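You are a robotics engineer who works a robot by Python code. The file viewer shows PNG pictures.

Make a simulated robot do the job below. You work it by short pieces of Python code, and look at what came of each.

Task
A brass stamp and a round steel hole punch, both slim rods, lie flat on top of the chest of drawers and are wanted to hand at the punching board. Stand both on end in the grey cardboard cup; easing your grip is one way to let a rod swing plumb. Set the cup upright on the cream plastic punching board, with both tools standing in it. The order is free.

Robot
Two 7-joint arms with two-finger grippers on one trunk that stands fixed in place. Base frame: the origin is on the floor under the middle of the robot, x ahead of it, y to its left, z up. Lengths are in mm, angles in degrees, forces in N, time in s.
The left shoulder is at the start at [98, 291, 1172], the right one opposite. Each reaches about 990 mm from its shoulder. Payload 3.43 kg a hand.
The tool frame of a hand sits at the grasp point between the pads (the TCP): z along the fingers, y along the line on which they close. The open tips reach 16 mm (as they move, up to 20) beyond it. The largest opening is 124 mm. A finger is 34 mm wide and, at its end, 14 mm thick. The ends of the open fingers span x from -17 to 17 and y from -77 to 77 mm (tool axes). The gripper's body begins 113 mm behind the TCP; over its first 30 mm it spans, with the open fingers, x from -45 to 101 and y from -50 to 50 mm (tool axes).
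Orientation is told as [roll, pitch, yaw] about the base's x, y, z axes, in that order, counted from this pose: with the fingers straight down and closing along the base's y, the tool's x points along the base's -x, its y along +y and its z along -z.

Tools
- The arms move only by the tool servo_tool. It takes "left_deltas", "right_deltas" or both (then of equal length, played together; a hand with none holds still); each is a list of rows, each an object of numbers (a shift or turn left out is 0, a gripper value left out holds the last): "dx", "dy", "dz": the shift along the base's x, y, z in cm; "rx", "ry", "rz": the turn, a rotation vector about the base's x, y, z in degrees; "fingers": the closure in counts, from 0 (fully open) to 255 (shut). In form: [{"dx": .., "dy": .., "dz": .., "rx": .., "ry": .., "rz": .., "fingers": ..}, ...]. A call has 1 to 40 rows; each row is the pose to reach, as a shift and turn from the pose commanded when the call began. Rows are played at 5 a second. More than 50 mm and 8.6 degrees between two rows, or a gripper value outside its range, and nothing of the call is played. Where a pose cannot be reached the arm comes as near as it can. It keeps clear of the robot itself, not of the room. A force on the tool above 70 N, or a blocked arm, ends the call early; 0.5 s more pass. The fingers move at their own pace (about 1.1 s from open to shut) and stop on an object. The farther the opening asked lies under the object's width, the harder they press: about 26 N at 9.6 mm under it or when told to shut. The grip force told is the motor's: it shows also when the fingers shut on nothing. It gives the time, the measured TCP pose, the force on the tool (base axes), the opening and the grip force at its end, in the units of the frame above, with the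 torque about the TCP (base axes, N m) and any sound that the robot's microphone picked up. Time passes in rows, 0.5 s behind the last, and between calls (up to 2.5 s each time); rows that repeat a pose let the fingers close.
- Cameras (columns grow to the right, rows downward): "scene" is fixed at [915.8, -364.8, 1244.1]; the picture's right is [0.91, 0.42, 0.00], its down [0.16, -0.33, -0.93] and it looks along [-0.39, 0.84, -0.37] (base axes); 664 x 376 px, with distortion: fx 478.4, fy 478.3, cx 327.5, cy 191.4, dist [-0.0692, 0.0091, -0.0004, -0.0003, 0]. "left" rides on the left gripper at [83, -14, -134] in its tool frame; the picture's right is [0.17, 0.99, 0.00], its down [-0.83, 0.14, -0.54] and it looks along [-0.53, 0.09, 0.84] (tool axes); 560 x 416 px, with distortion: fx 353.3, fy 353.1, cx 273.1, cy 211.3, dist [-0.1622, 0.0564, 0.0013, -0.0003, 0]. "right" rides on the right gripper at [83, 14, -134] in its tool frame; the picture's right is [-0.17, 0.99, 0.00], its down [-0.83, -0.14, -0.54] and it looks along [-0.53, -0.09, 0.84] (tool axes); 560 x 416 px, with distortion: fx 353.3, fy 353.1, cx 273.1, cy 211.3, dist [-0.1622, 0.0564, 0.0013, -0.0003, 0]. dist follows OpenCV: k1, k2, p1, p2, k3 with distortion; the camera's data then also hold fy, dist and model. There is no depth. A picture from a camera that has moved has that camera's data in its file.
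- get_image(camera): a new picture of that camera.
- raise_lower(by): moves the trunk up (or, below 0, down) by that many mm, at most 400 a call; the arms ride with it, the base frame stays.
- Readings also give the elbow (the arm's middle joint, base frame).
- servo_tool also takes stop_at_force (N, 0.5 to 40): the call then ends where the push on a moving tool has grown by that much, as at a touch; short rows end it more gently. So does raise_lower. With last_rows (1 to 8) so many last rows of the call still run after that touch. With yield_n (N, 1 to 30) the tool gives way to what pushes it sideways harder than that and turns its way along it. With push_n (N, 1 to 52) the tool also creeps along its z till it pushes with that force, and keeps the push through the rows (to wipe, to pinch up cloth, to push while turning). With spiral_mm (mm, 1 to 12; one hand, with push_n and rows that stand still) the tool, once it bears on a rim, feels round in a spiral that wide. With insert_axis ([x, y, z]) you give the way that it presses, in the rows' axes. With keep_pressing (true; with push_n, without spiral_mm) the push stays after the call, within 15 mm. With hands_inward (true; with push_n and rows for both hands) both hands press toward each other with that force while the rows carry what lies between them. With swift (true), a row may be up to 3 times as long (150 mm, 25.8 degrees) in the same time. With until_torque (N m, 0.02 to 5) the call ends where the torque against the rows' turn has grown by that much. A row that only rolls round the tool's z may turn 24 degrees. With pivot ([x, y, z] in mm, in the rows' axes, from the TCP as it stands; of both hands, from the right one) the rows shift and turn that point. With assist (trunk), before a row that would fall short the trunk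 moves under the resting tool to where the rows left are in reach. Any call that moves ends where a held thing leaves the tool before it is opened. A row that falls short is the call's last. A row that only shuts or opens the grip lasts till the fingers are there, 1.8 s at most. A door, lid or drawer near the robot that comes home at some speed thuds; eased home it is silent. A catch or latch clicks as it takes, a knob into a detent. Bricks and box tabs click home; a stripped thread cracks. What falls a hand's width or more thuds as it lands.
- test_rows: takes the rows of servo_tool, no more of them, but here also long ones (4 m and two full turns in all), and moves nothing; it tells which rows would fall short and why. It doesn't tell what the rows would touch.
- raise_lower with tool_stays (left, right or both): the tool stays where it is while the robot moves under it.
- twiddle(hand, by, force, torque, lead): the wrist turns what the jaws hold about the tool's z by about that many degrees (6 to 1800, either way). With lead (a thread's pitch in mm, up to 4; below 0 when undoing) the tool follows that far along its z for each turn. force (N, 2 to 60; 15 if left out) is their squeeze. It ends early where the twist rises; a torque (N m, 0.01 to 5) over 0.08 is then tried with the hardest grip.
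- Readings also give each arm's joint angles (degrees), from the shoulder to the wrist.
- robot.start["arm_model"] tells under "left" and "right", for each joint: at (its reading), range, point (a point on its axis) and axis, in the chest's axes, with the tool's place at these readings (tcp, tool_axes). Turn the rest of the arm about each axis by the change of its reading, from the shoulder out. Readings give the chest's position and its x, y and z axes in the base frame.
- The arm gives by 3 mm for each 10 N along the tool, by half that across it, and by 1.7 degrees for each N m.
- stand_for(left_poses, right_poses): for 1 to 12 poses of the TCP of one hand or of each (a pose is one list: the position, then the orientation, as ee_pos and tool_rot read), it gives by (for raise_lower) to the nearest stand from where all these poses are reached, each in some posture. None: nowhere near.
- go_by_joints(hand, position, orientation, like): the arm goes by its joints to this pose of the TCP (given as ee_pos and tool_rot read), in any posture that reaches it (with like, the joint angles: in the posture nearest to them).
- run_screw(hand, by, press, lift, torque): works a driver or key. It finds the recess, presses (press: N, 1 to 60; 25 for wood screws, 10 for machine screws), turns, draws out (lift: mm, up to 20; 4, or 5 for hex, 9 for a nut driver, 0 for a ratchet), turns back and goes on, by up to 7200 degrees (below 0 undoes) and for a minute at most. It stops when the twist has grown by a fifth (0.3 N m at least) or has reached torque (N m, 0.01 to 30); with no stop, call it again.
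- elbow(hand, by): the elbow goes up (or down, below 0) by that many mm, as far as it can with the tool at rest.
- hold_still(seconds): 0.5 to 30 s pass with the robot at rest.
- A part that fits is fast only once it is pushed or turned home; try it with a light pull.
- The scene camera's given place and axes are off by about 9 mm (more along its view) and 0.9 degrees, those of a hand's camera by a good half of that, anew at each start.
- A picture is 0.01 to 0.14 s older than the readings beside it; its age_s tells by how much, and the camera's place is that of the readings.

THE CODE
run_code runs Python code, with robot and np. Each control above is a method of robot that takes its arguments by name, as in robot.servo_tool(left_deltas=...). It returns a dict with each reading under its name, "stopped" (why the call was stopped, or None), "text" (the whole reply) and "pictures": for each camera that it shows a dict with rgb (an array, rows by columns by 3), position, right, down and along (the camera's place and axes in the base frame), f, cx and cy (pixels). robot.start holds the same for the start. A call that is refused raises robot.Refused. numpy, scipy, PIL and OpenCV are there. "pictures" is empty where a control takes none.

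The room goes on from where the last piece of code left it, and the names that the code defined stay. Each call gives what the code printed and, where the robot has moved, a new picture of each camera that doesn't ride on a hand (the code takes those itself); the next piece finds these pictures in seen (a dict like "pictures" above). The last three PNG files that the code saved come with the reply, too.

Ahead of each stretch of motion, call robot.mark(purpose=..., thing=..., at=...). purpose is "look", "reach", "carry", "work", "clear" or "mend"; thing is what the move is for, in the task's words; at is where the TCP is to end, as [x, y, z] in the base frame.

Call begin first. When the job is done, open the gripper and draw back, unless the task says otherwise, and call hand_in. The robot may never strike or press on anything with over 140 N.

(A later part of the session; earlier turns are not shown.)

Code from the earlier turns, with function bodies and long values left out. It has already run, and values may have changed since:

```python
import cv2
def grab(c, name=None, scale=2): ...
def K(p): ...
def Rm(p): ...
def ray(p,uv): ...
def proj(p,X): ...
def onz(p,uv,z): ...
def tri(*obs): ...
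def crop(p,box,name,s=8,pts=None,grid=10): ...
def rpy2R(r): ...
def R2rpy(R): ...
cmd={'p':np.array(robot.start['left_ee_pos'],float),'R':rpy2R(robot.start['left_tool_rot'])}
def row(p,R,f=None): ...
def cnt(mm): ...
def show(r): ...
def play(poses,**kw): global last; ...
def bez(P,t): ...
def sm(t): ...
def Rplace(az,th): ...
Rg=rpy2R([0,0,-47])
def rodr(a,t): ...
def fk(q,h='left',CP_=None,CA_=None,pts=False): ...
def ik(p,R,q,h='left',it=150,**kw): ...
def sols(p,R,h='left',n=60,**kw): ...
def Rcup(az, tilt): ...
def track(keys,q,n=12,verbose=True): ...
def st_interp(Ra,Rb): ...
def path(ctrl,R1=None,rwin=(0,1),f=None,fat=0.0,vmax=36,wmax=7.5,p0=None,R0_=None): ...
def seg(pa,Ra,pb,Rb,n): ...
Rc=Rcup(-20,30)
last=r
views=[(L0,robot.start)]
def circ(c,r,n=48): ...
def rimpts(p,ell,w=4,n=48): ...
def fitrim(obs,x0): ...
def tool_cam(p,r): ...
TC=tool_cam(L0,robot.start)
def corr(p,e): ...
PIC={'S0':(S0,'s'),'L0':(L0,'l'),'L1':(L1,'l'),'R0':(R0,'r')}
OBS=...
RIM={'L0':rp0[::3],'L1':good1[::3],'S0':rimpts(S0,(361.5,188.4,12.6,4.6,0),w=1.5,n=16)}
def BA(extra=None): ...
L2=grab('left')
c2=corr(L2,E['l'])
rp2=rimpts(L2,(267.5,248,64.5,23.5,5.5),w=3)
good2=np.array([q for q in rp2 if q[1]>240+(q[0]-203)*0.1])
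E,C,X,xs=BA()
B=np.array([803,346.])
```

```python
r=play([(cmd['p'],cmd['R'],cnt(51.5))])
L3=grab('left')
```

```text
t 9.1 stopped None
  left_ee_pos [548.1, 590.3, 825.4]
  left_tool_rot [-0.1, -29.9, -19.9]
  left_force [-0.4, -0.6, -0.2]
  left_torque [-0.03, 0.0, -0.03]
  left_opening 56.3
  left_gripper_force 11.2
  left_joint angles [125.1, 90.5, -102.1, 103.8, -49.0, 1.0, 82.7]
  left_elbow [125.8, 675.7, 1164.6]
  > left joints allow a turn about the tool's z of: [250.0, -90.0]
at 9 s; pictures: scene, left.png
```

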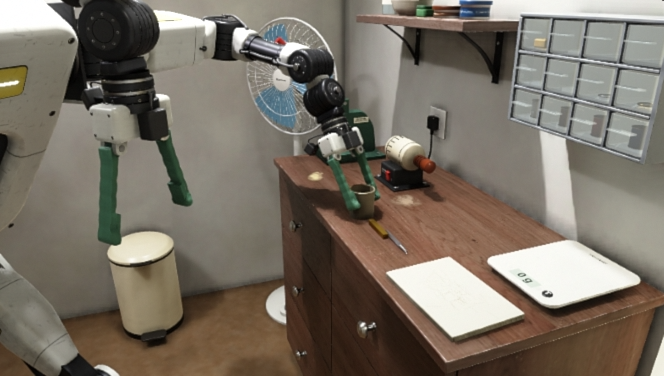

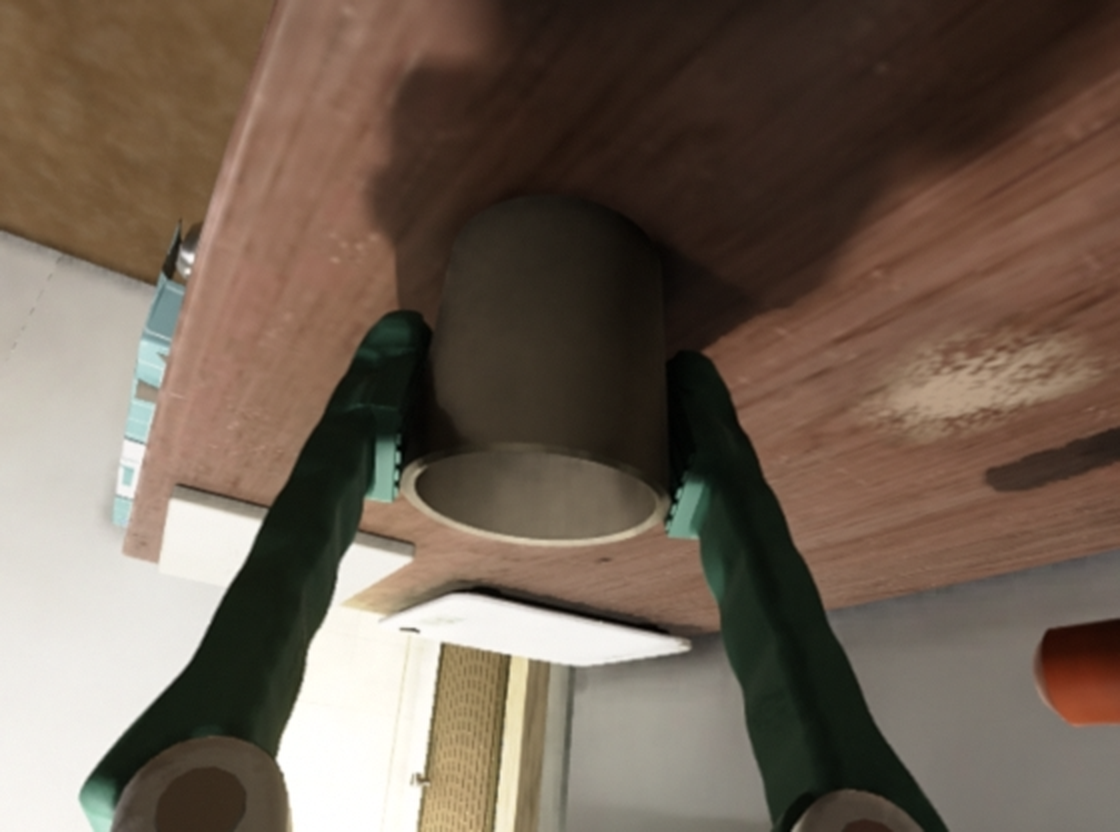

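```python
robot.mark(purpose='carry',thing='grey cardboard cup',at=[803,346,835])
ps=path([[549,590,912],[*B,905],[*B,843]])
print(robot.test_rows(left_deltas=[row(*q) for q in ps])['text'])
r=play(ps)
L4=grab('left'); views.append((L4,r))
```

```text
every row is in reach
t 12.2 stopped None
  left_ee_pos [801.8, 345.3, 842.9]
  left_tool_rot [-0.1, -30.1, -19.8]
  left_force [-0.1, -1.0, -0.8]
  left_torque [-0.01, -0.01, 0.01]
  left_opening 56.3
  left_gripper_force 11.0
  left_joint angles [123.7, 41.9, -96.8, 74.0, -53.3, -5.1, 101.5]
  left_elbow [407.0, 523.7, 1162.1]
  > left joints allow a turn about the tool's z of: [290.0, -80.0]
at 12 s; pictures: scene, left.png
```

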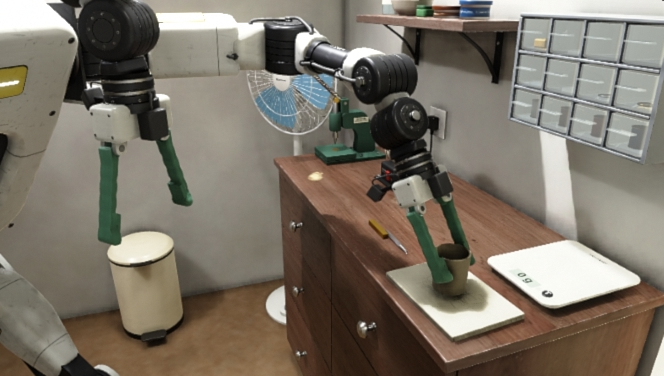

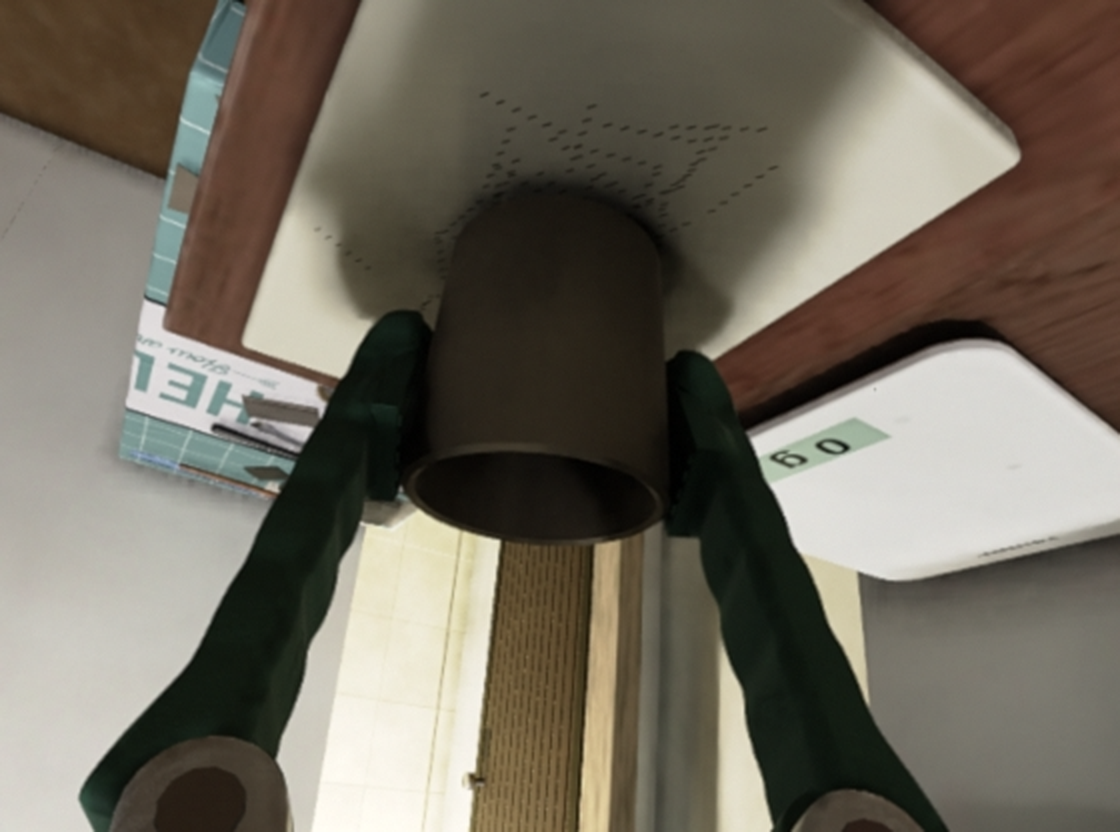

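```python
p=cmd['p'].copy()
r=play([(p-[0,0,d],Rc,None) for d in (3,5,6.5,8,9.5,11,12.5,14)],stop_at_force=3)
```

```text
t 13.7 stopped stopped in row 5 (left hand): the force on the tool changed by as much as was asked; the commanded pose now lies on the row's line, as far along as the tool got
  left_ee_pos [803.5, 345.8, 837.4]
  left_tool_rot [-0.1, -30.1, -19.9]
  left_force [-0.5, -0.5, -0.6]
  left_torque [-0.01, 0.01, 0.01]
  left_opening 56.3
  left_gripper_force 11.1
  left_joint angles [123.0, 41.8, -96.7, 73.7, -52.8, -5.2, 101.1]
  left_elbow [403.7, 524.9, 1157.9]
  > left joints allow a turn about the tool's z of: [290.0, -80.0]
  > stopped in row 5 (left hand): the force on the tool changed by as much as was asked; the commanded pose now lies on the row's line, as far along as the tool got
at 14 s; pictures: scene
```

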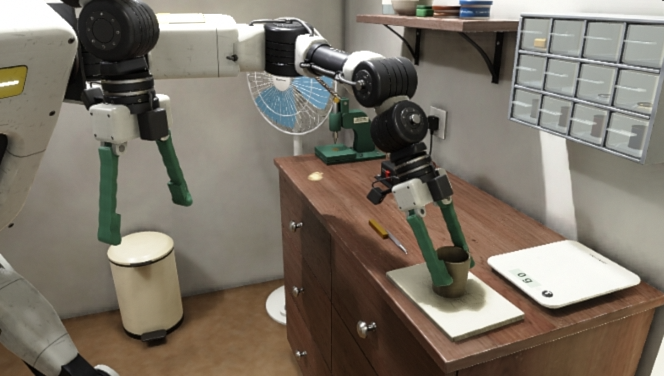

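```python
robot.mark(purpose='clear',thing='grey cardboard cup',at=[765,362,895])
r=play([(cmd['p'],cmd['R'],cnt(82))])
L5=grab('left','l5'); views.append((L5,r))
se=(X['sff']+X['sfb'])/2; sn_=(X['snf']+X['snb'])/2; u=(sn_-se); u[2]=0; print('len',np.linalg.norm(u)); u/=np.linalg.norm(u); v=np.array([-u[1],u[0],0])
yaw=np.degrees(np.arctan2(u[1],u[0])); Rg=rpy2R([0,0,yaw]); g=se+1*u
robot.mark(purpose='reach',thing='brass stamp',at=[float(g[0]),float(g[1]),802])
ps=path([cmd['p']-120*Rc[:,2],[g[0]+10,g[1]-10,925],[g[0],g[1],840]],Rg,rwin=(0.15,0.95),f=cnt(34),fat=0.35)
print(robot.test_rows(left_deltas=[row(*q) for q in ps])['text'])
r=play(ps)
L6=grab('left'); views.append((L6,r))
```

```text
t 14.4 stopped None
  left_ee_pos [803.5, 345.9, 837.4]
  left_tool_rot [-0.1, -30.1, -19.9]
  left_force [0.1, 0.6, 0.3]
  left_torque [0.02, 0.0, 0.02]
  left_opening 81.7
  left_gripper_force 0.1
  left_joint angles [123.0, 41.8, -96.7, 73.7, -52.8, -5.2, 101.1]
  left_elbow [403.7, 524.9, 1157.9]
  > left joints allow a turn about the tool's z of: [290.0, -80.0]
len 79.00828487085676
every row is in reach
t 17.6 stopped None
  left_ee_pos [584.2, 556.5, 839.2]
  left_tool_rot [-0.1, 0.3, -46.7]
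  left_force [0.9, 0.2, 0.6]
  left_torque [0.01, 0.04, -0.03]
  left_opening 34.4
  left_gripper_force 0.2
  left_joint angles [144.8, 57.8, -124.7, 83.2, -74.1, 12.5, 67.2]
  left_elbow [318.3, 603.1, 1230.4]
  > left joints allow a turn about the tool's z of: [240.0, -100.0]
at 18 s; pictures: scene, l5.png, left.png
```

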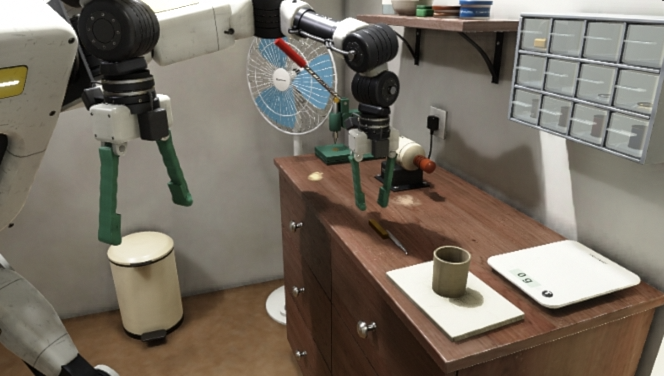

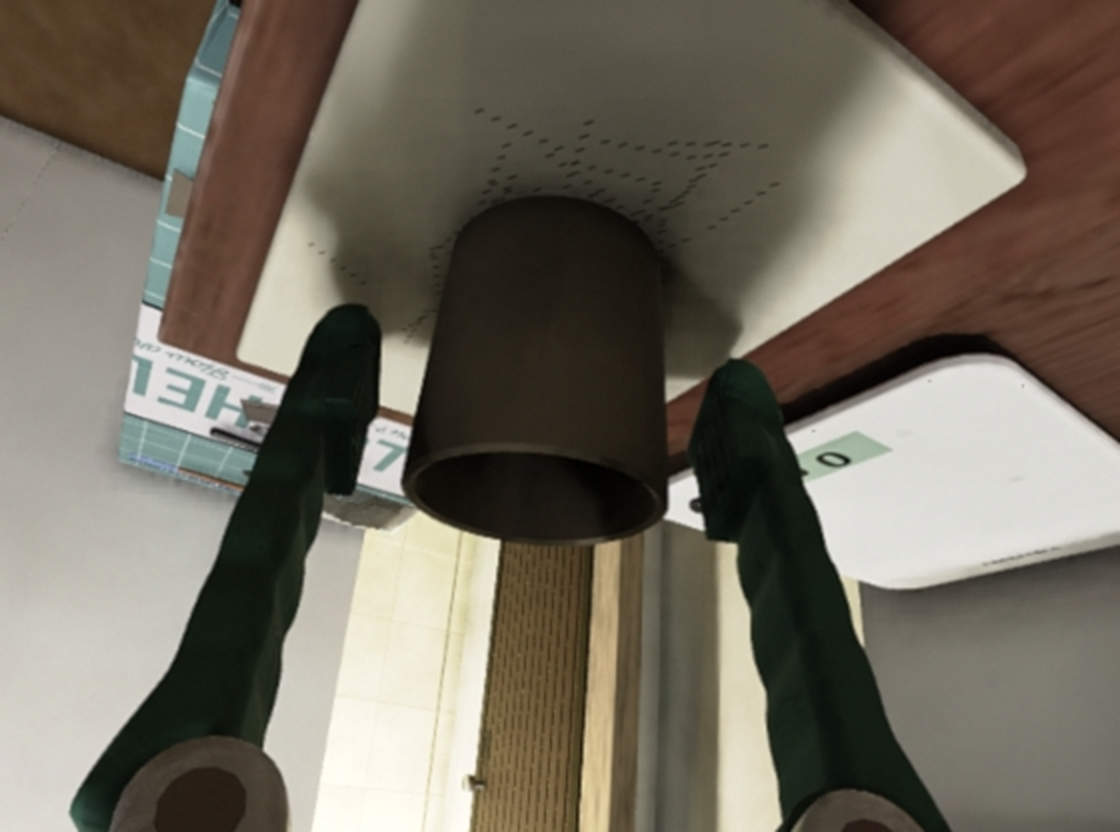

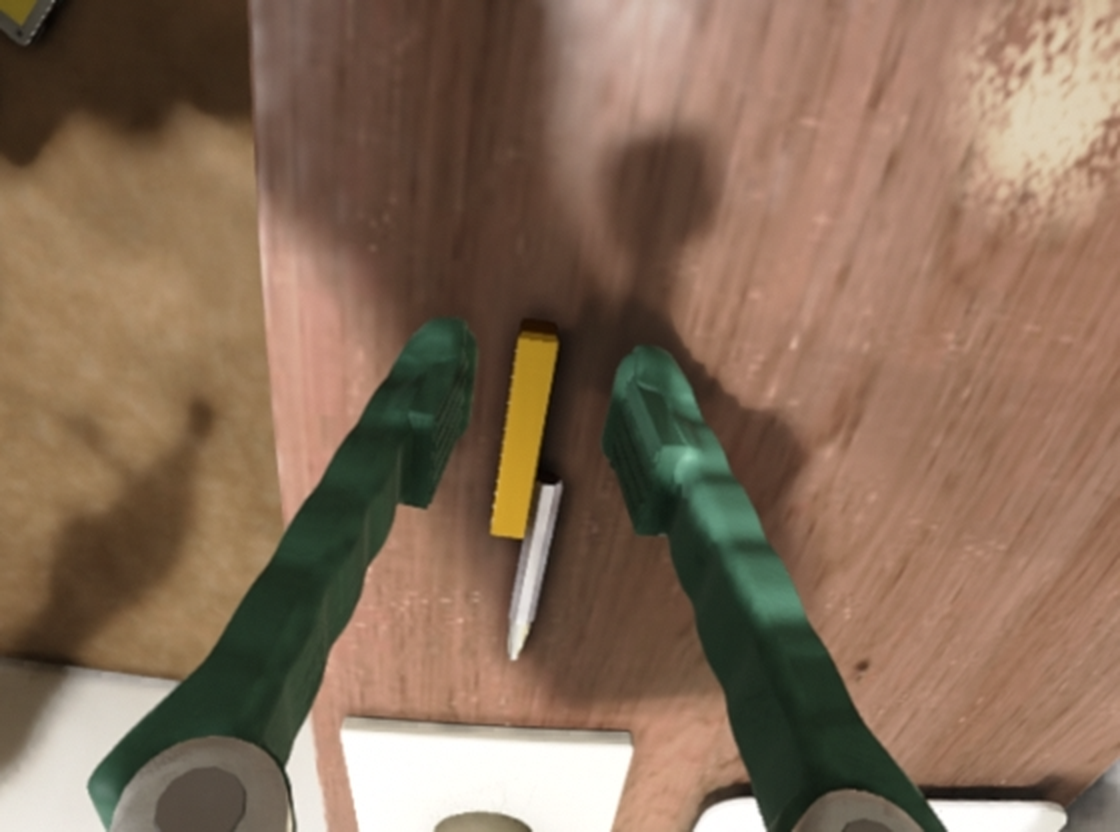

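```python
c6=corr(L6,E['l'])
crop(L6,(225,150,315,280),'a',8,pts=proj(c6,[X[n] for n in ('snf','snb','sff','sfb','tip')]))
crop(L6,(225,225,315,340),'b',9,pts=proj(c6,[X[n] for n in ('snf','snb','sff','sfb','tip')]))
crop(L6,(160,320,450,416),'c',4,pts=proj(c6,[X[n] for n in ('b1','b2','knot')]))
S1=seen['scene']
```

```text
at 18 s; pictures: a.png, b.png, c.png
```

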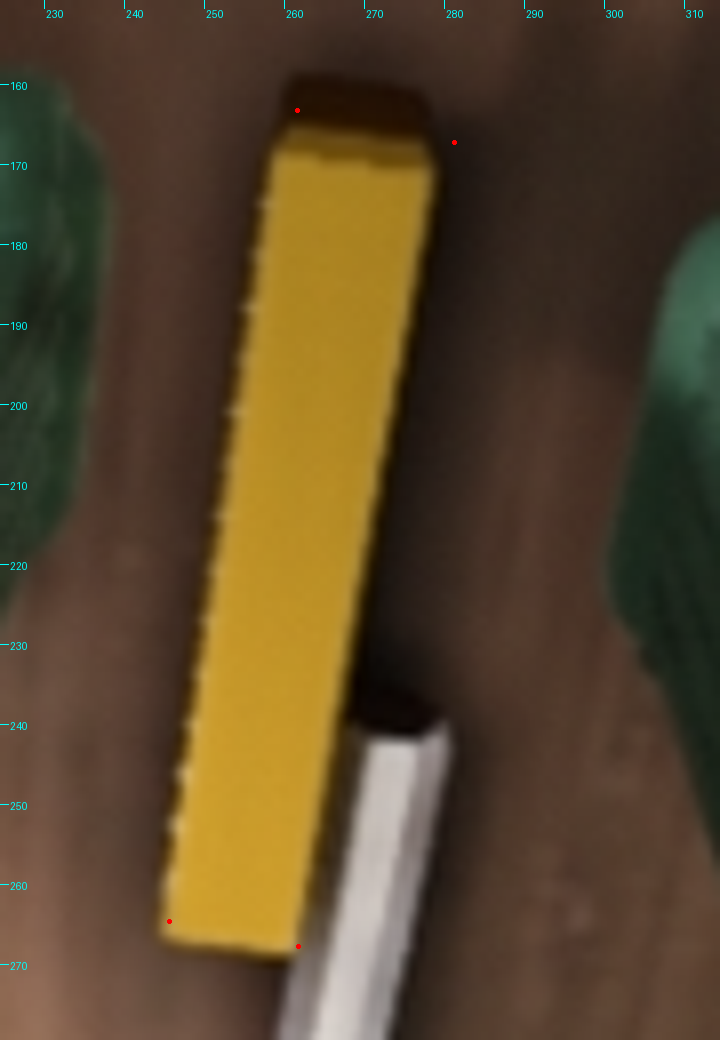

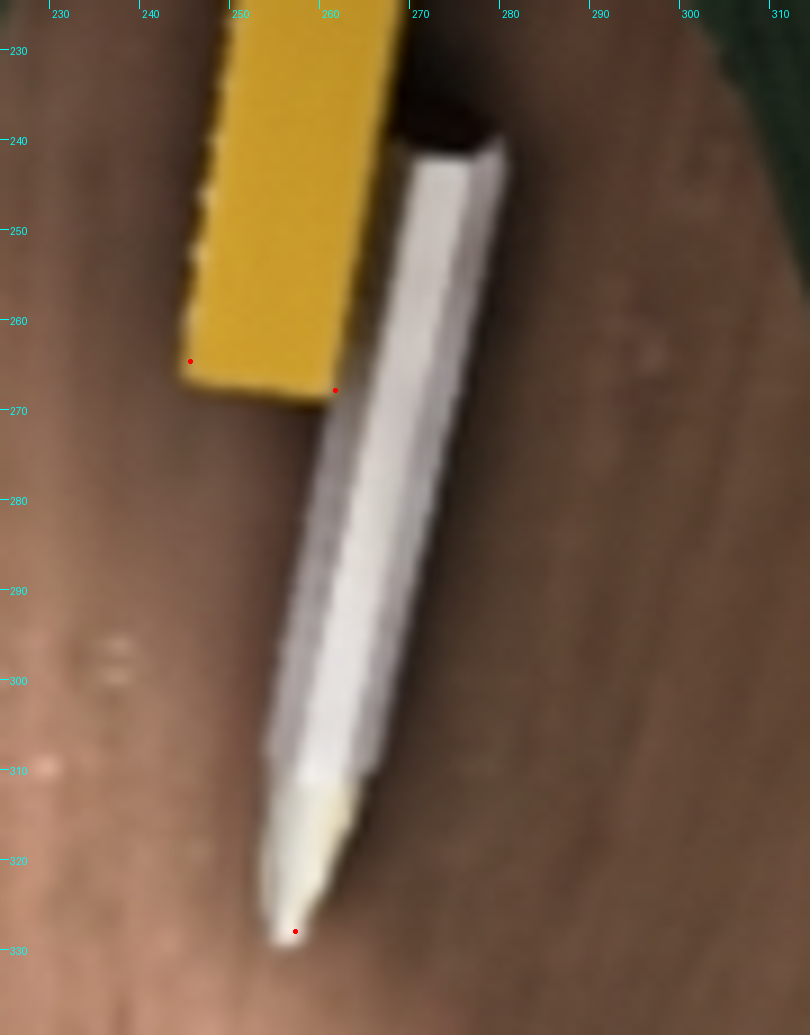

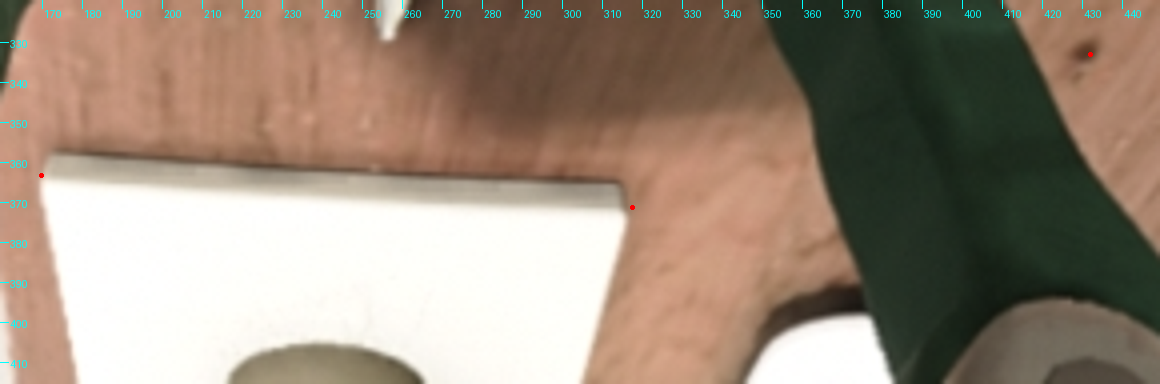

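```python
PIC['L6']=(L6,'l'); PIC['L5']=(L5,'l')
for n,uv in {'tip':(256.3,328.7),'snf':(244.5,266.8),'snb':(261.6,268.8),'sff':(258.5,167.5),'sfb':(279,170),'b1':(169.7,363.7),'b2':(316.5,371.7),'knot':(431,332.3)}.items(): OBS[n]['L6']=uv
OBS['b2']['L5']=(514,87.5); OBS['b4']['L5']=(117.3,179)
E,C,X,xs=BA()
c=C['L6']; zt=X['snf'][2]
print('stamp end face top',onz(c,(269,166),zt-1),'width',np.linalg.norm(X['sff']-X['sfb']))
e0=onz(c,(269,166),zt-1); o,d=ray(c,(269.5,159.5)); print('end bottom',o+d*((e0-o)@u)/(d@u))
zp=zt-12+4.7
pb=onz(c,(273.8,238.8),zp); pe=onz(c,(260.2,309),zp); pt=onz(c,(256.3,328.7),zp)
print('punch butt',pb,'shoulder',pe,'tip',pt,'len',np.linalg.norm(pt-pb),'dia',np.linalg.norm(onz(c,(256.5,290),zp)-onz(c,(270.2,291.8),zp)), np.degrees(np.arctan2(*(pt-pb)[[1,0]])))
```

```text
rms 0.5423481329383093
{'s': [-1.47, -1.03, -0.23, 0.15, 0.37, -0.2], 'l': [1.02, -4.32, -9.64, 0.45, 0.02, -0.34], 'r': [-0.45, -1.11, 1.36, -0.01, 0.07, 0.16]}
cup [547.1 590.2 845.   28.6] +- [1.1 0.5 1.6 0.1] pad [ 12.6  56.8 -19.8]
  tip [699.7 451.2 783.2]
  snf [634.  494.  790.2]
  snb [643.  501.8 790.2]
  sff [579.2 550.8 790.2]
  sfb [588.  559.3 790.2]
  stain [330.1 786.4 777.2]
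  dust [618.1 719.1 777.2]
  b2 [780.3 460.  788.9]
  b1 [686.9 355.7 788.8]
  b4 [836.7 221.1 789. ]
  knot [813.5 568.4 777.2]
stamp end face top [582.7 555.9 789.2] width 12.24324601596614
end bottom [582.8 556.  779.8]
punch butt [631.4 522.2 782.9] shoulder [682.2 469.4 782.9] tip [700.  450.8 782.9] len 99.05223832661636 dia 10.893672938943904 -46.15845726292951
at 18 s; pictures: none, as the robot has not moved
```

```python
se=(X['sff']+X['sfb'])/2; sn_=(X['snf']+X['snb'])/2; u=(sn_-se); u[2]=0; u/=np.linalg.norm(u); v=np.array([-u[1],u[0],0])
yaw=np.degrees(np.arctan2(u[1],u[0])); Rg=rpy2R([0,0,yaw]); g=e0+2*u; print(yaw,g)
robot.mark(purpose='reach',thing='brass stamp',at=[float(g[0]),float(g[1]),799])
r=play([([g[0],g[1],z],Rg,None) for z in (833,820,810,805)])
r=play([([g[0],g[1],z],Rg,None) for z in (803,801.5,800,799,798,797,796,795,794,793)],stop_at_force=3)
L7=grab('left'); views.append((L7,r))
```

```text
-46.13618769693755 [584.  554.4 789.2]
t 18.6 stopped None
  left_ee_pos [584.2, 554.9, 804.5]
  left_tool_rot [-0.1, 0.3, -46.2]
  left_force [0.6, 0.7, 0.2]
  left_torque [0.03, -0.01, -0.01]
  left_opening 34.4
  left_gripper_force 0.0
  left_joint angles [140.4, 57.6, -124.3, 82.6, -70.6, 10.9, 68.2]
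  left_elbow [324.4, 601.4, 1214.9]
  > left joints allow a turn about the tool's z of: [240.0, -110.0]
t 20.4 stopped stopped in row 7 (left hand): the force on the tool changed by as much as was asked; the commanded pose now lies on the row's line, as far along as the tool got
  left_ee_pos [583.3, 555.6, 799.6]
  left_tool_rot [0.0, 0.3, -46.1]
  left_force [0.1, 0.4, 0.8]
  left_torque [0.0, 0.01, 0.0]
  left_opening 34.4
  left_gripper_force 0.1
  left_joint angles [139.6, 57.7, -124.1, 82.5, -70.0, 10.5, 68.1]
  left_elbow [320.6, 600.9, 1209.9]
  > left joints allow a turn about the tool's z of: [240.0, -110.0]
  > stopped in row 7 (left hand): the force on the tool changed by as much as was asked; the commanded pose now lies on the row's line, as far along as the tool got
at 20 s; pictures: scene, left.png
```

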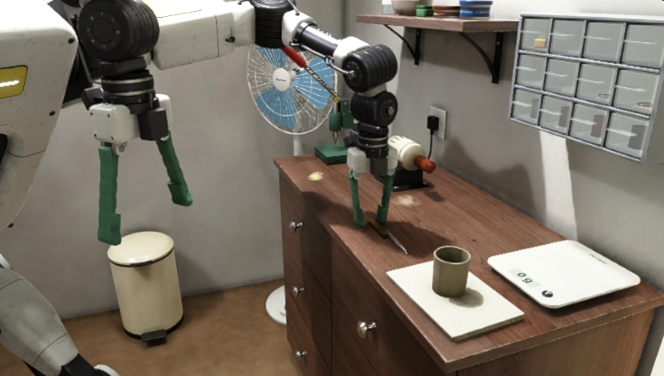

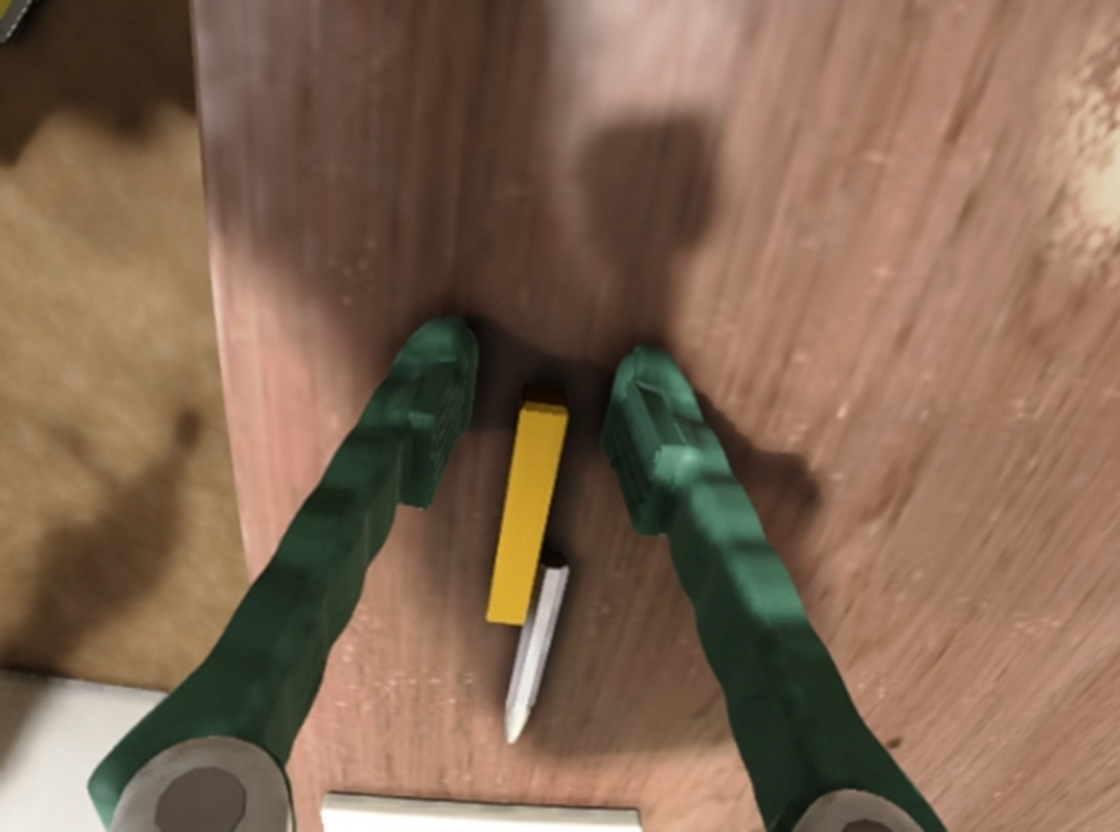

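```python
T=corr(TC,E['l'])
mp=[[sx*17,sy*17.2,z] for sx in(1,-1) for sy in (1,-1) for z in (13,20)]
crop(L7,(190,145,355,275),'a',7,pts=np.vstack([proj(T,mp),proj(corr(L7,E['l']),[X[n] for n in ('sff','sfb')])]))
for uv in [(261,205),(284,207.5),(243,310),(262,312)]: print(onz(T,uv,7.7))
```

```text
[-0.2 -4.7  7.7]
[0.2 6.8 7.7]
[-78.   -4.9   7.7]
[-77.9   6.9   7.7]
at 20 s; pictures: a.png
```

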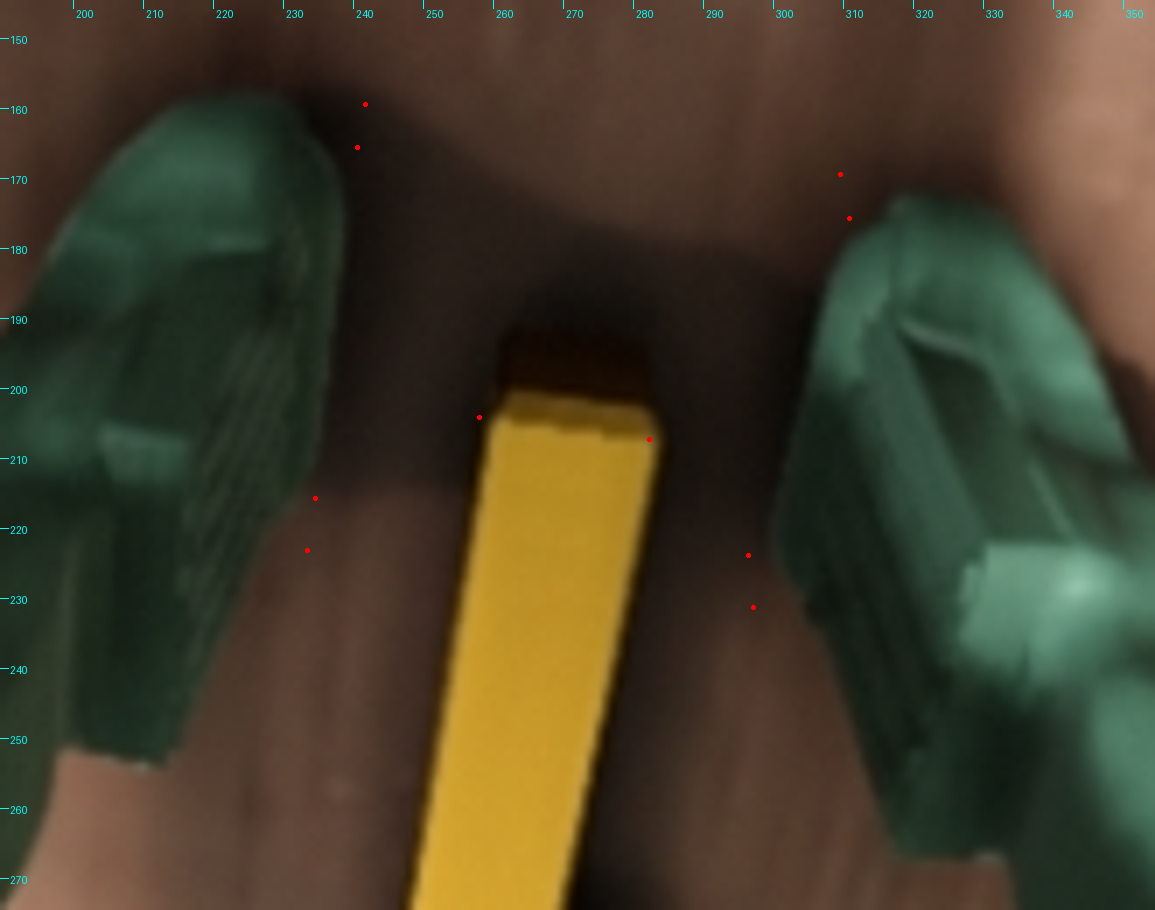

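```python
cmd['p']=np.array([g[0],g[1],799.6]); cmd['R']=Rg
p=cmd['p']+2.5*u+[0,0,0.5]+0.7*v
r=play([(p,Rg,255)]*3)
L8=grab('left'); views.append((L8,r))
```

```text
t 21.1 stopped None
  left_ee_pos [586.3, 553.4, 798.8]
  left_tool_rot [0.1, 0.4, -46.2]
  left_force [0.0, 0.2, 0.0]
  left_torque [-0.02, 0.0, -0.01]
  left_opening 11.6
  left_gripper_force 25.3
  left_joint angles [139.3, 57.2, -124.0, 82.0, -69.9, 10.7, 68.2]
  left_elbow [326.9, 599.5, 1211.7]
  > left joints allow a turn about the tool's z of: [240.0, -110.0]
at 21 s; pictures: scene, left.png
```

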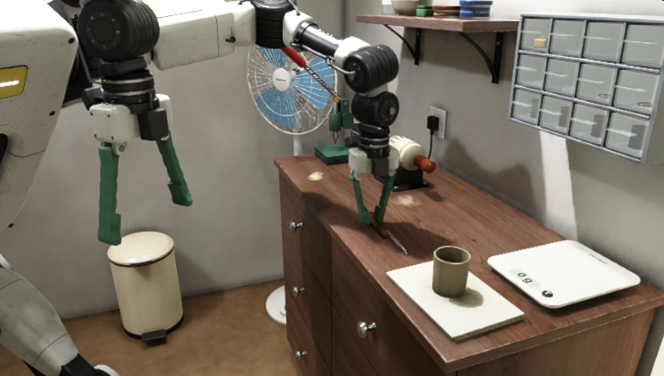

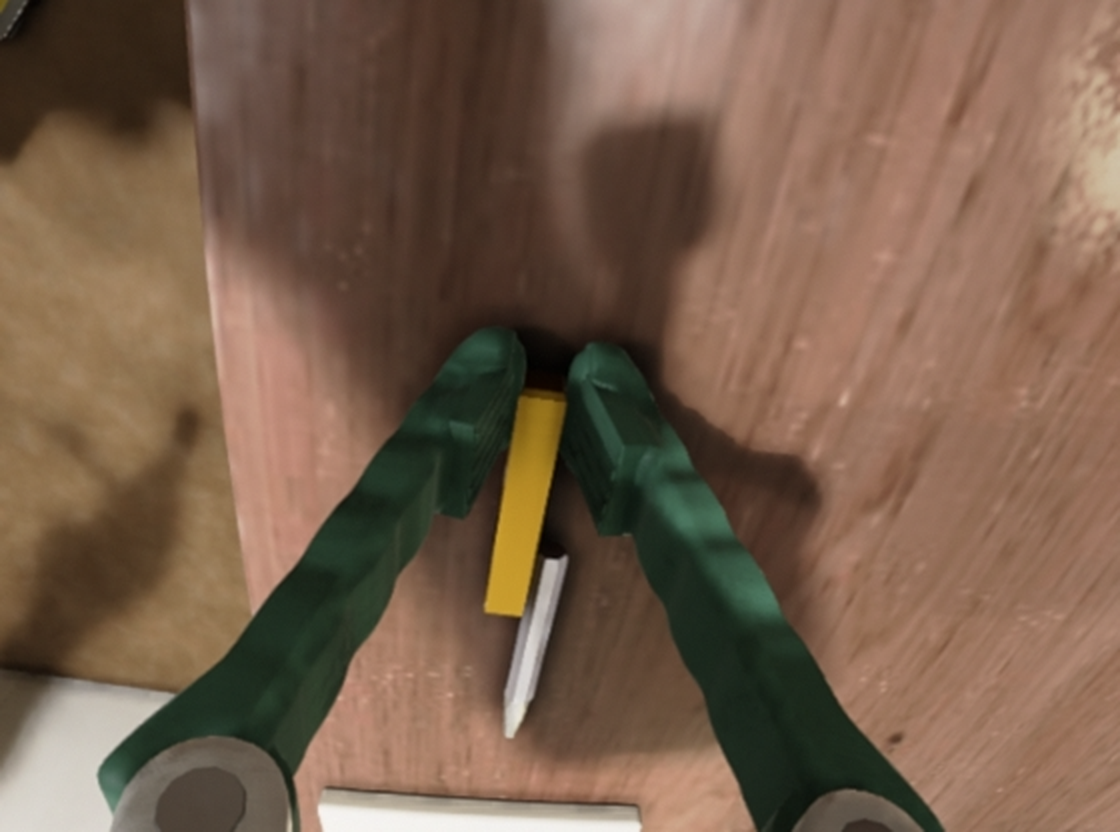

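```python
CUP=np.array([802.5,345.7,0])
robot.mark(purpose='carry',thing='brass stamp',at=[795,346,875])
p=cmd['p'].copy()
r=play([(p+[0,0,d],Rg,None) for d in (3,10,20,28)])
L9=grab('left'); views.append((L9,r))
```

```text
t 22.4 stopped None
  left_ee_pos [585.6, 552.8, 827.6]
  left_tool_rot [-0.1, 0.3, -46.0]
  left_force [0.2, 0.5, -0.4]
  left_torque [0.03, 0.01, 0.01]
  left_opening 11.6
  left_gripper_force 25.9
  left_joint angles [142.3, 57.7, -122.8, 82.8, -73.8, 11.4, 67.9]
  left_elbow [322.4, 601.1, 1222.2]
  > left joints allow a turn about the tool's z of: [240.0, -100.0]
at 22 s; pictures: scene, left.png
```

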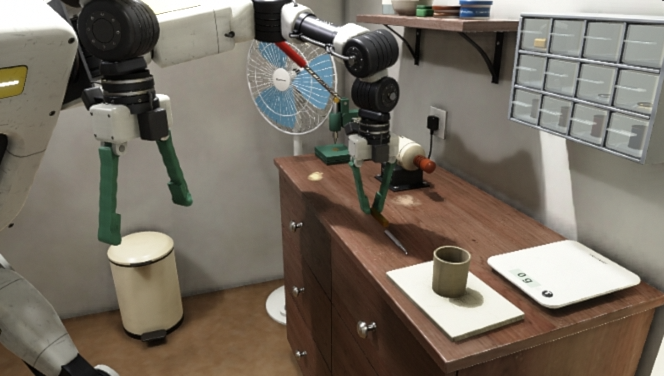

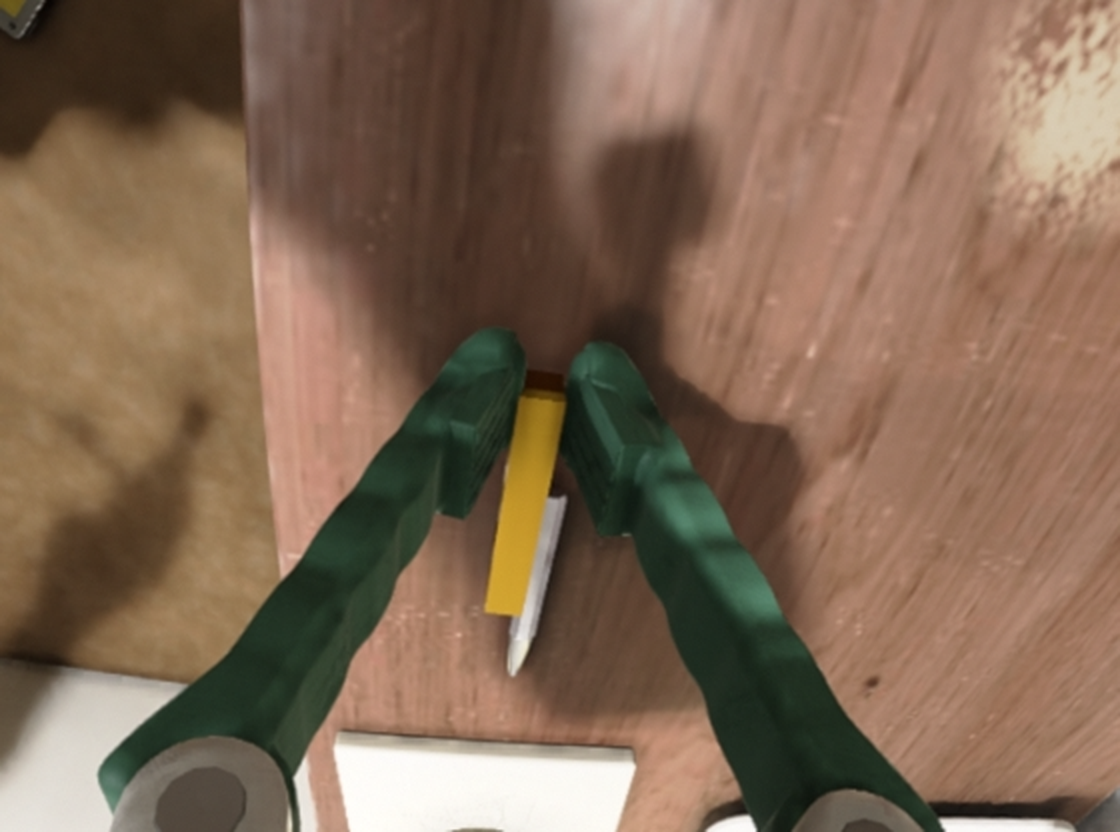

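```python
RIMZ=858.
def chk(ps,tipx,q):
    for p,R,f in ps:
        tip=p+R@[tipx,0,13.5]; qn,e=ik(p,R,q,it=40); print(p,'tip',tip,'d',round(np.linalg.norm((tip-CUP)[:2])),qn,round(np.abs(qn-q).max())); q=qn
for az in (10,):
    Rp=Rplace(az,75); over=np.array([CUP[0]-0.6,CUP[1],RIMZ+18+77.5])
    ps=path([cmd['p']+[10,-10,70],over+[-70,60,15],over],Rp,rwin=(0,1),vmax=36,wmax=7.8)
    print(az,len(ps),robot.test_rows(left_deltas=[row(*q) for q in ps])['text']); chk(ps,-75,np.array(last['left_joint angles']))
```

```text
10 23 every row is in reach
[587.2 552.1 833.3] tip [637.6 496.4 820.6] d 223 [ 142.9   58.5 -122.7   84.2  -73.1   10.4   66.6] 1
[590.5 548.9 843.6] tip [637.2 489.7 832.4] d 219 [ 144.6   59.9 -122.5   87.2  -72.4    8.4   64.1] 3
[597.1 542.2 856.8] tip [638.2 478.8 847. ] d 211 [ 146.6   61.4 -122.2   91.1  -71.4    5.6   60.6] 4
[605.  534.2 868.4] tip [640.1 467.2 859.1] d 203 [ 148.1   62.4 -122.    94.5  -70.1    2.8   57. ] 4
[613.8 525.4 878.8] tip [642.6 455.5 869. ] d 194 [ 149.3   63.  -121.8   97.5  -68.6   -0.1   53.4] 4
[623.2 516.1 888.1] tip [645.5 444.  877. ] d 185 [ 150.3   63.3 -121.7  100.2  -67.    -3.2   49.6] 4
[633.  506.3 896.6] tip [648.9 433.  883.3] d 177 [ 150.9   63.4 -121.7  102.7  -65.3   -6.3   45.7] 4
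[643.  496.3 904.4] tip [652.9 422.5 888.1] d 168 [ 151.4   63.3 -121.7  104.9  -63.5   -9.7   41.6] 4
[653.4 486.1 911.6] tip [657.4 412.7 891.5] d 160 [ 151.6   62.9 -121.9  106.9  -61.6  -13.2   37.4] 4
[663.9 475.7 918.2] tip [662.7 403.6 893.7] d 151 [ 151.6   62.3 -122.1  108.6  -59.5  -16.8   33. ] 4
[674.6 465.2 924.3] tip [668.7 395.2 894.8] d 143 [ 151.5   61.6 -122.4  110.   -57.4  -20.6   28.5] 5
[685.5 454.5 929.9] tip [675.6 387.5 895. ] d 134 [ 151.1   60.6 -122.8  111.2  -55.1  -24.6   23.7] 5
[696.5 443.8 935.1] tip [683.4 380.6 894.6] d 124 [ 150.7   59.4 -123.3  112.1  -52.6  -28.7   18.7] 5
[707.7 433.  939.7] tip [692.3 374.4 893.5] d 114 [ 150.    58.  -123.9  112.8  -50.   -32.8   13.4] 5
[718.9 422.2 943.8] tip [702.1 368.9 892.1] d 103 [ 149.3   56.5 -124.7  113.1  -47.   -37.     7.8] 6
[730.4 411.2 947.5] tip [712.8 364.  890.3] d 91 [ 148.4   54.8 -125.5  113.2  -43.8  -41.3    1.8] 6
[741.9 400.3 950.5] tip [724.6 359.6 888.4] d 79 [ 147.5   52.9 -126.6  112.9  -40.   -45.5   -4.6] 6
[753.6 389.3 952.9] tip [737.3 355.8 886.5] d 66 [ 146.6   50.8 -128.1  112.3  -35.6  -49.6  -11.5] 7
[765.4 378.4 954.6] tip [750.8 352.5 884.5] d 52 [ 145.8   48.4 -130.1  111.4  -30.3  -53.5  -18.8] 7
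[777.3 367.4 955.5] tip [765.  349.5 882.5] d 38 [ 145.2   45.5 -133.   110.1  -24.   -57.2  -26.4] 8
[789.4 356.6 955.2] tip [779.9 346.9 880.3] d 23 [ 145.    41.9 -136.9  108.4  -17.1  -60.5  -33.5] 7
[797.9 349.2 954.3] tip [790.5 345.3 878.5] d 12 [ 145.    38.6 -140.4  106.8  -12.3  -62.7  -37.7] 5
[801.9 345.7 953.5] tip [795.6 344.6 877.6] d 7 [ 145.1   37.  -142.1  106.   -10.3  -63.7  -39.2] 2
at 22 s; pictures: scene
```

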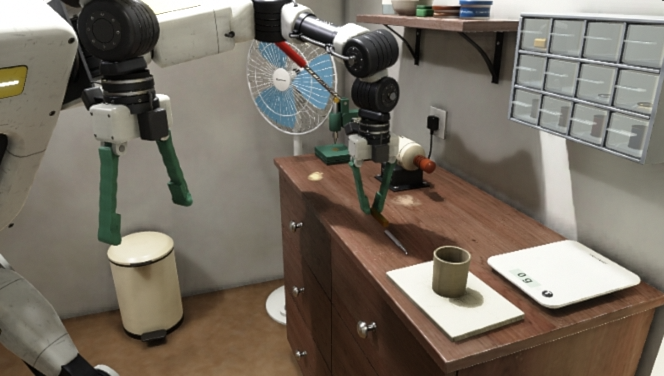

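```python
robot.mark(purpose='carry',thing='brass stamp',at=[802,346,873])
r=play(ps)
L10=grab('left'); views.append((L10,r))
S2=grab('scene','s'); crop(S2,(390,150,520,310),'s',6)
```

```text
t 27.6 stopped None
  left_ee_pos [801.5, 346.0, 952.5]
  left_tool_rot [0.1, 75.1, -170.0]
  left_force [-0.2, 0.2, 0.0]
  left_torque [-0.01, 0.01, 0.01]
  left_opening 11.6
  left_gripper_force 25.2
  left_joint angles [136.0, 45.1, -128.5, 106.6, -3.4, -64.4, -58.1]
  left_elbow [382.6, 543.3, 1207.5]
  > left joints allow a turn about the tool's z of: [140.0, -360.0]
at 28 s; pictures: scene, left.png, s.png
```

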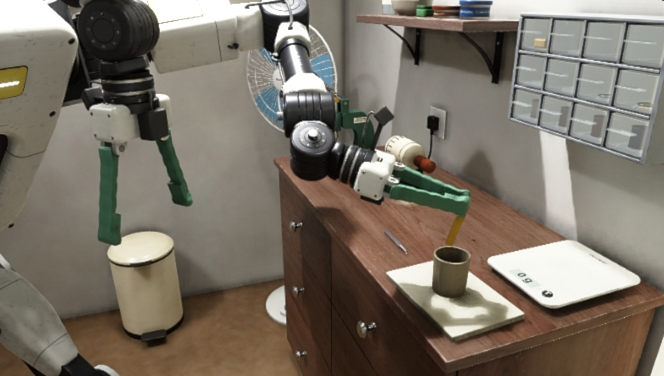

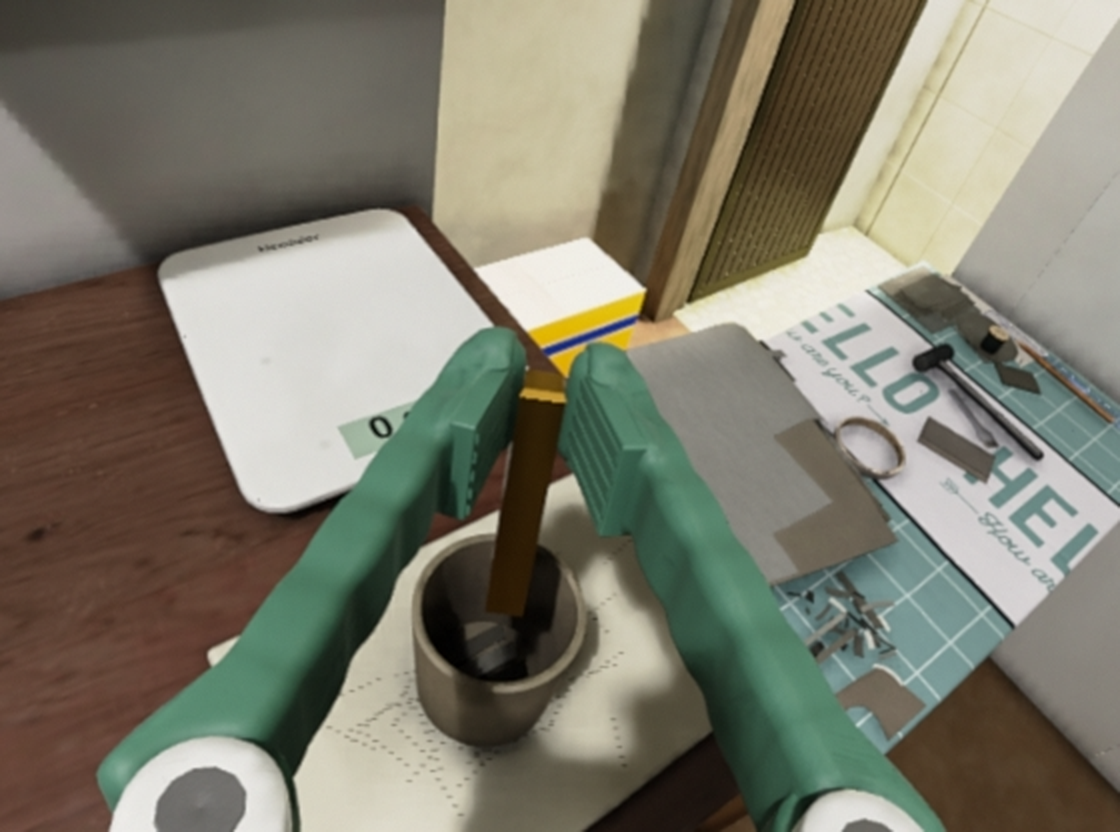

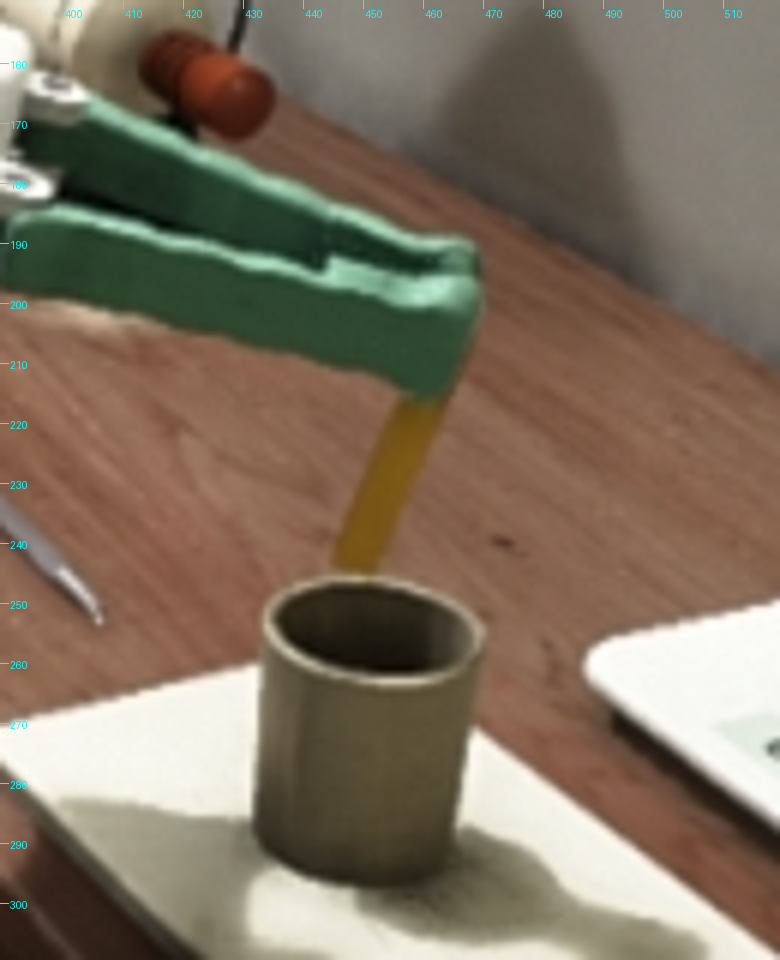

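```python
c10=corr(L10,E['l'])
q=dict(L10); q['rgb']=(255*(L10['rgb']/255.)**0.55).astype(np.uint8)
crop(q,(195,255,305,380),'a',8,pts=proj(c10,circ([CUP[0],CUP[1],858],28.6,24)))
cs=corr(S2,E['s']); rs=rimpts(S2,(451.8,254.3,17.5,8.3,6),w=1.5,n=24)
print(fitrim([(cs,rs),(c10,[(209.5,305),(290,305),(250,342.3),(222,331),(280,329),(221,276)])],[802,346,858,28.6]))
print('foot',tri((cs,(449,245)),(c10,(253,302))))
```

```text
(array([803.2, 346.7, 856.4,  29. ]), np.float64(0.7802858335682397))
foot (array([797.2, 344.5, 873.1]), [0.46305100315958003, 0.46305100315952813])
at 28 s; pictures: a.png
```

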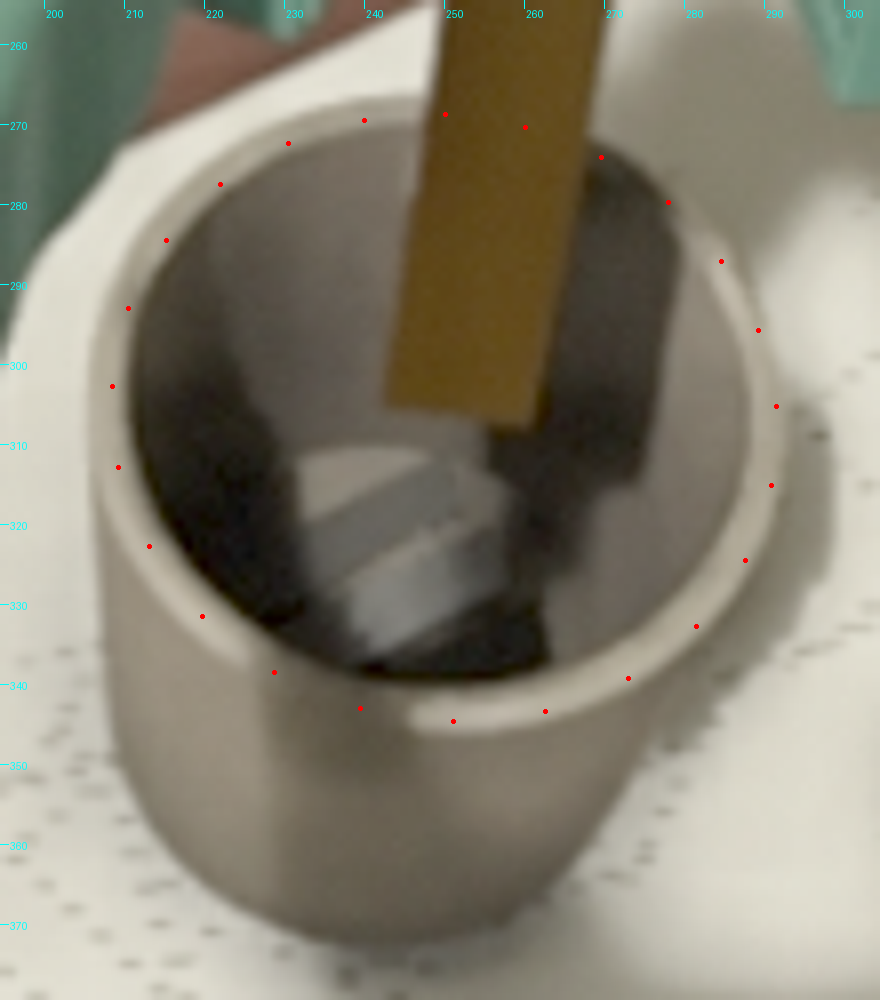

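```python
for z in (790,793,796,800): print(z,np.linalg.norm((onz(c10,(243,310),z)-[803.2,346.7,0])[:2]))
CUP=np.array([803,346.3,0]); 
r=play(path([[802.6,346.3,884]],vmax=18))
L11=grab('left'); views.append((L11,r))
S3=grab('scene','s'); crop(S3,(390,190,520,310),'s',6)
```

```text
790 27.5987574135779
793 26.13359615541254
796 24.66985411367768
800 22.72087977540697
t 29.2 stopped None
  left_ee_pos [801.8, 348.2, 881.6]
  left_tool_rot [0.5, 75.1, -169.5]
  left_force [-0.8, 0.7, -2.0]
  left_torque [-0.03, -0.02, -0.01]
  left_opening 11.6
  left_gripper_force 26.0
  left_joint angles [123.2, 44.1, -127.5, 100.4, 19.5, -63.5, -76.6]
  left_elbow [392.1, 540.2, 1142.1]
  > left joints allow a turn about the tool's z of: [120.0, -360.0]
at 29 s; pictures: scene, left.png, s.png
```

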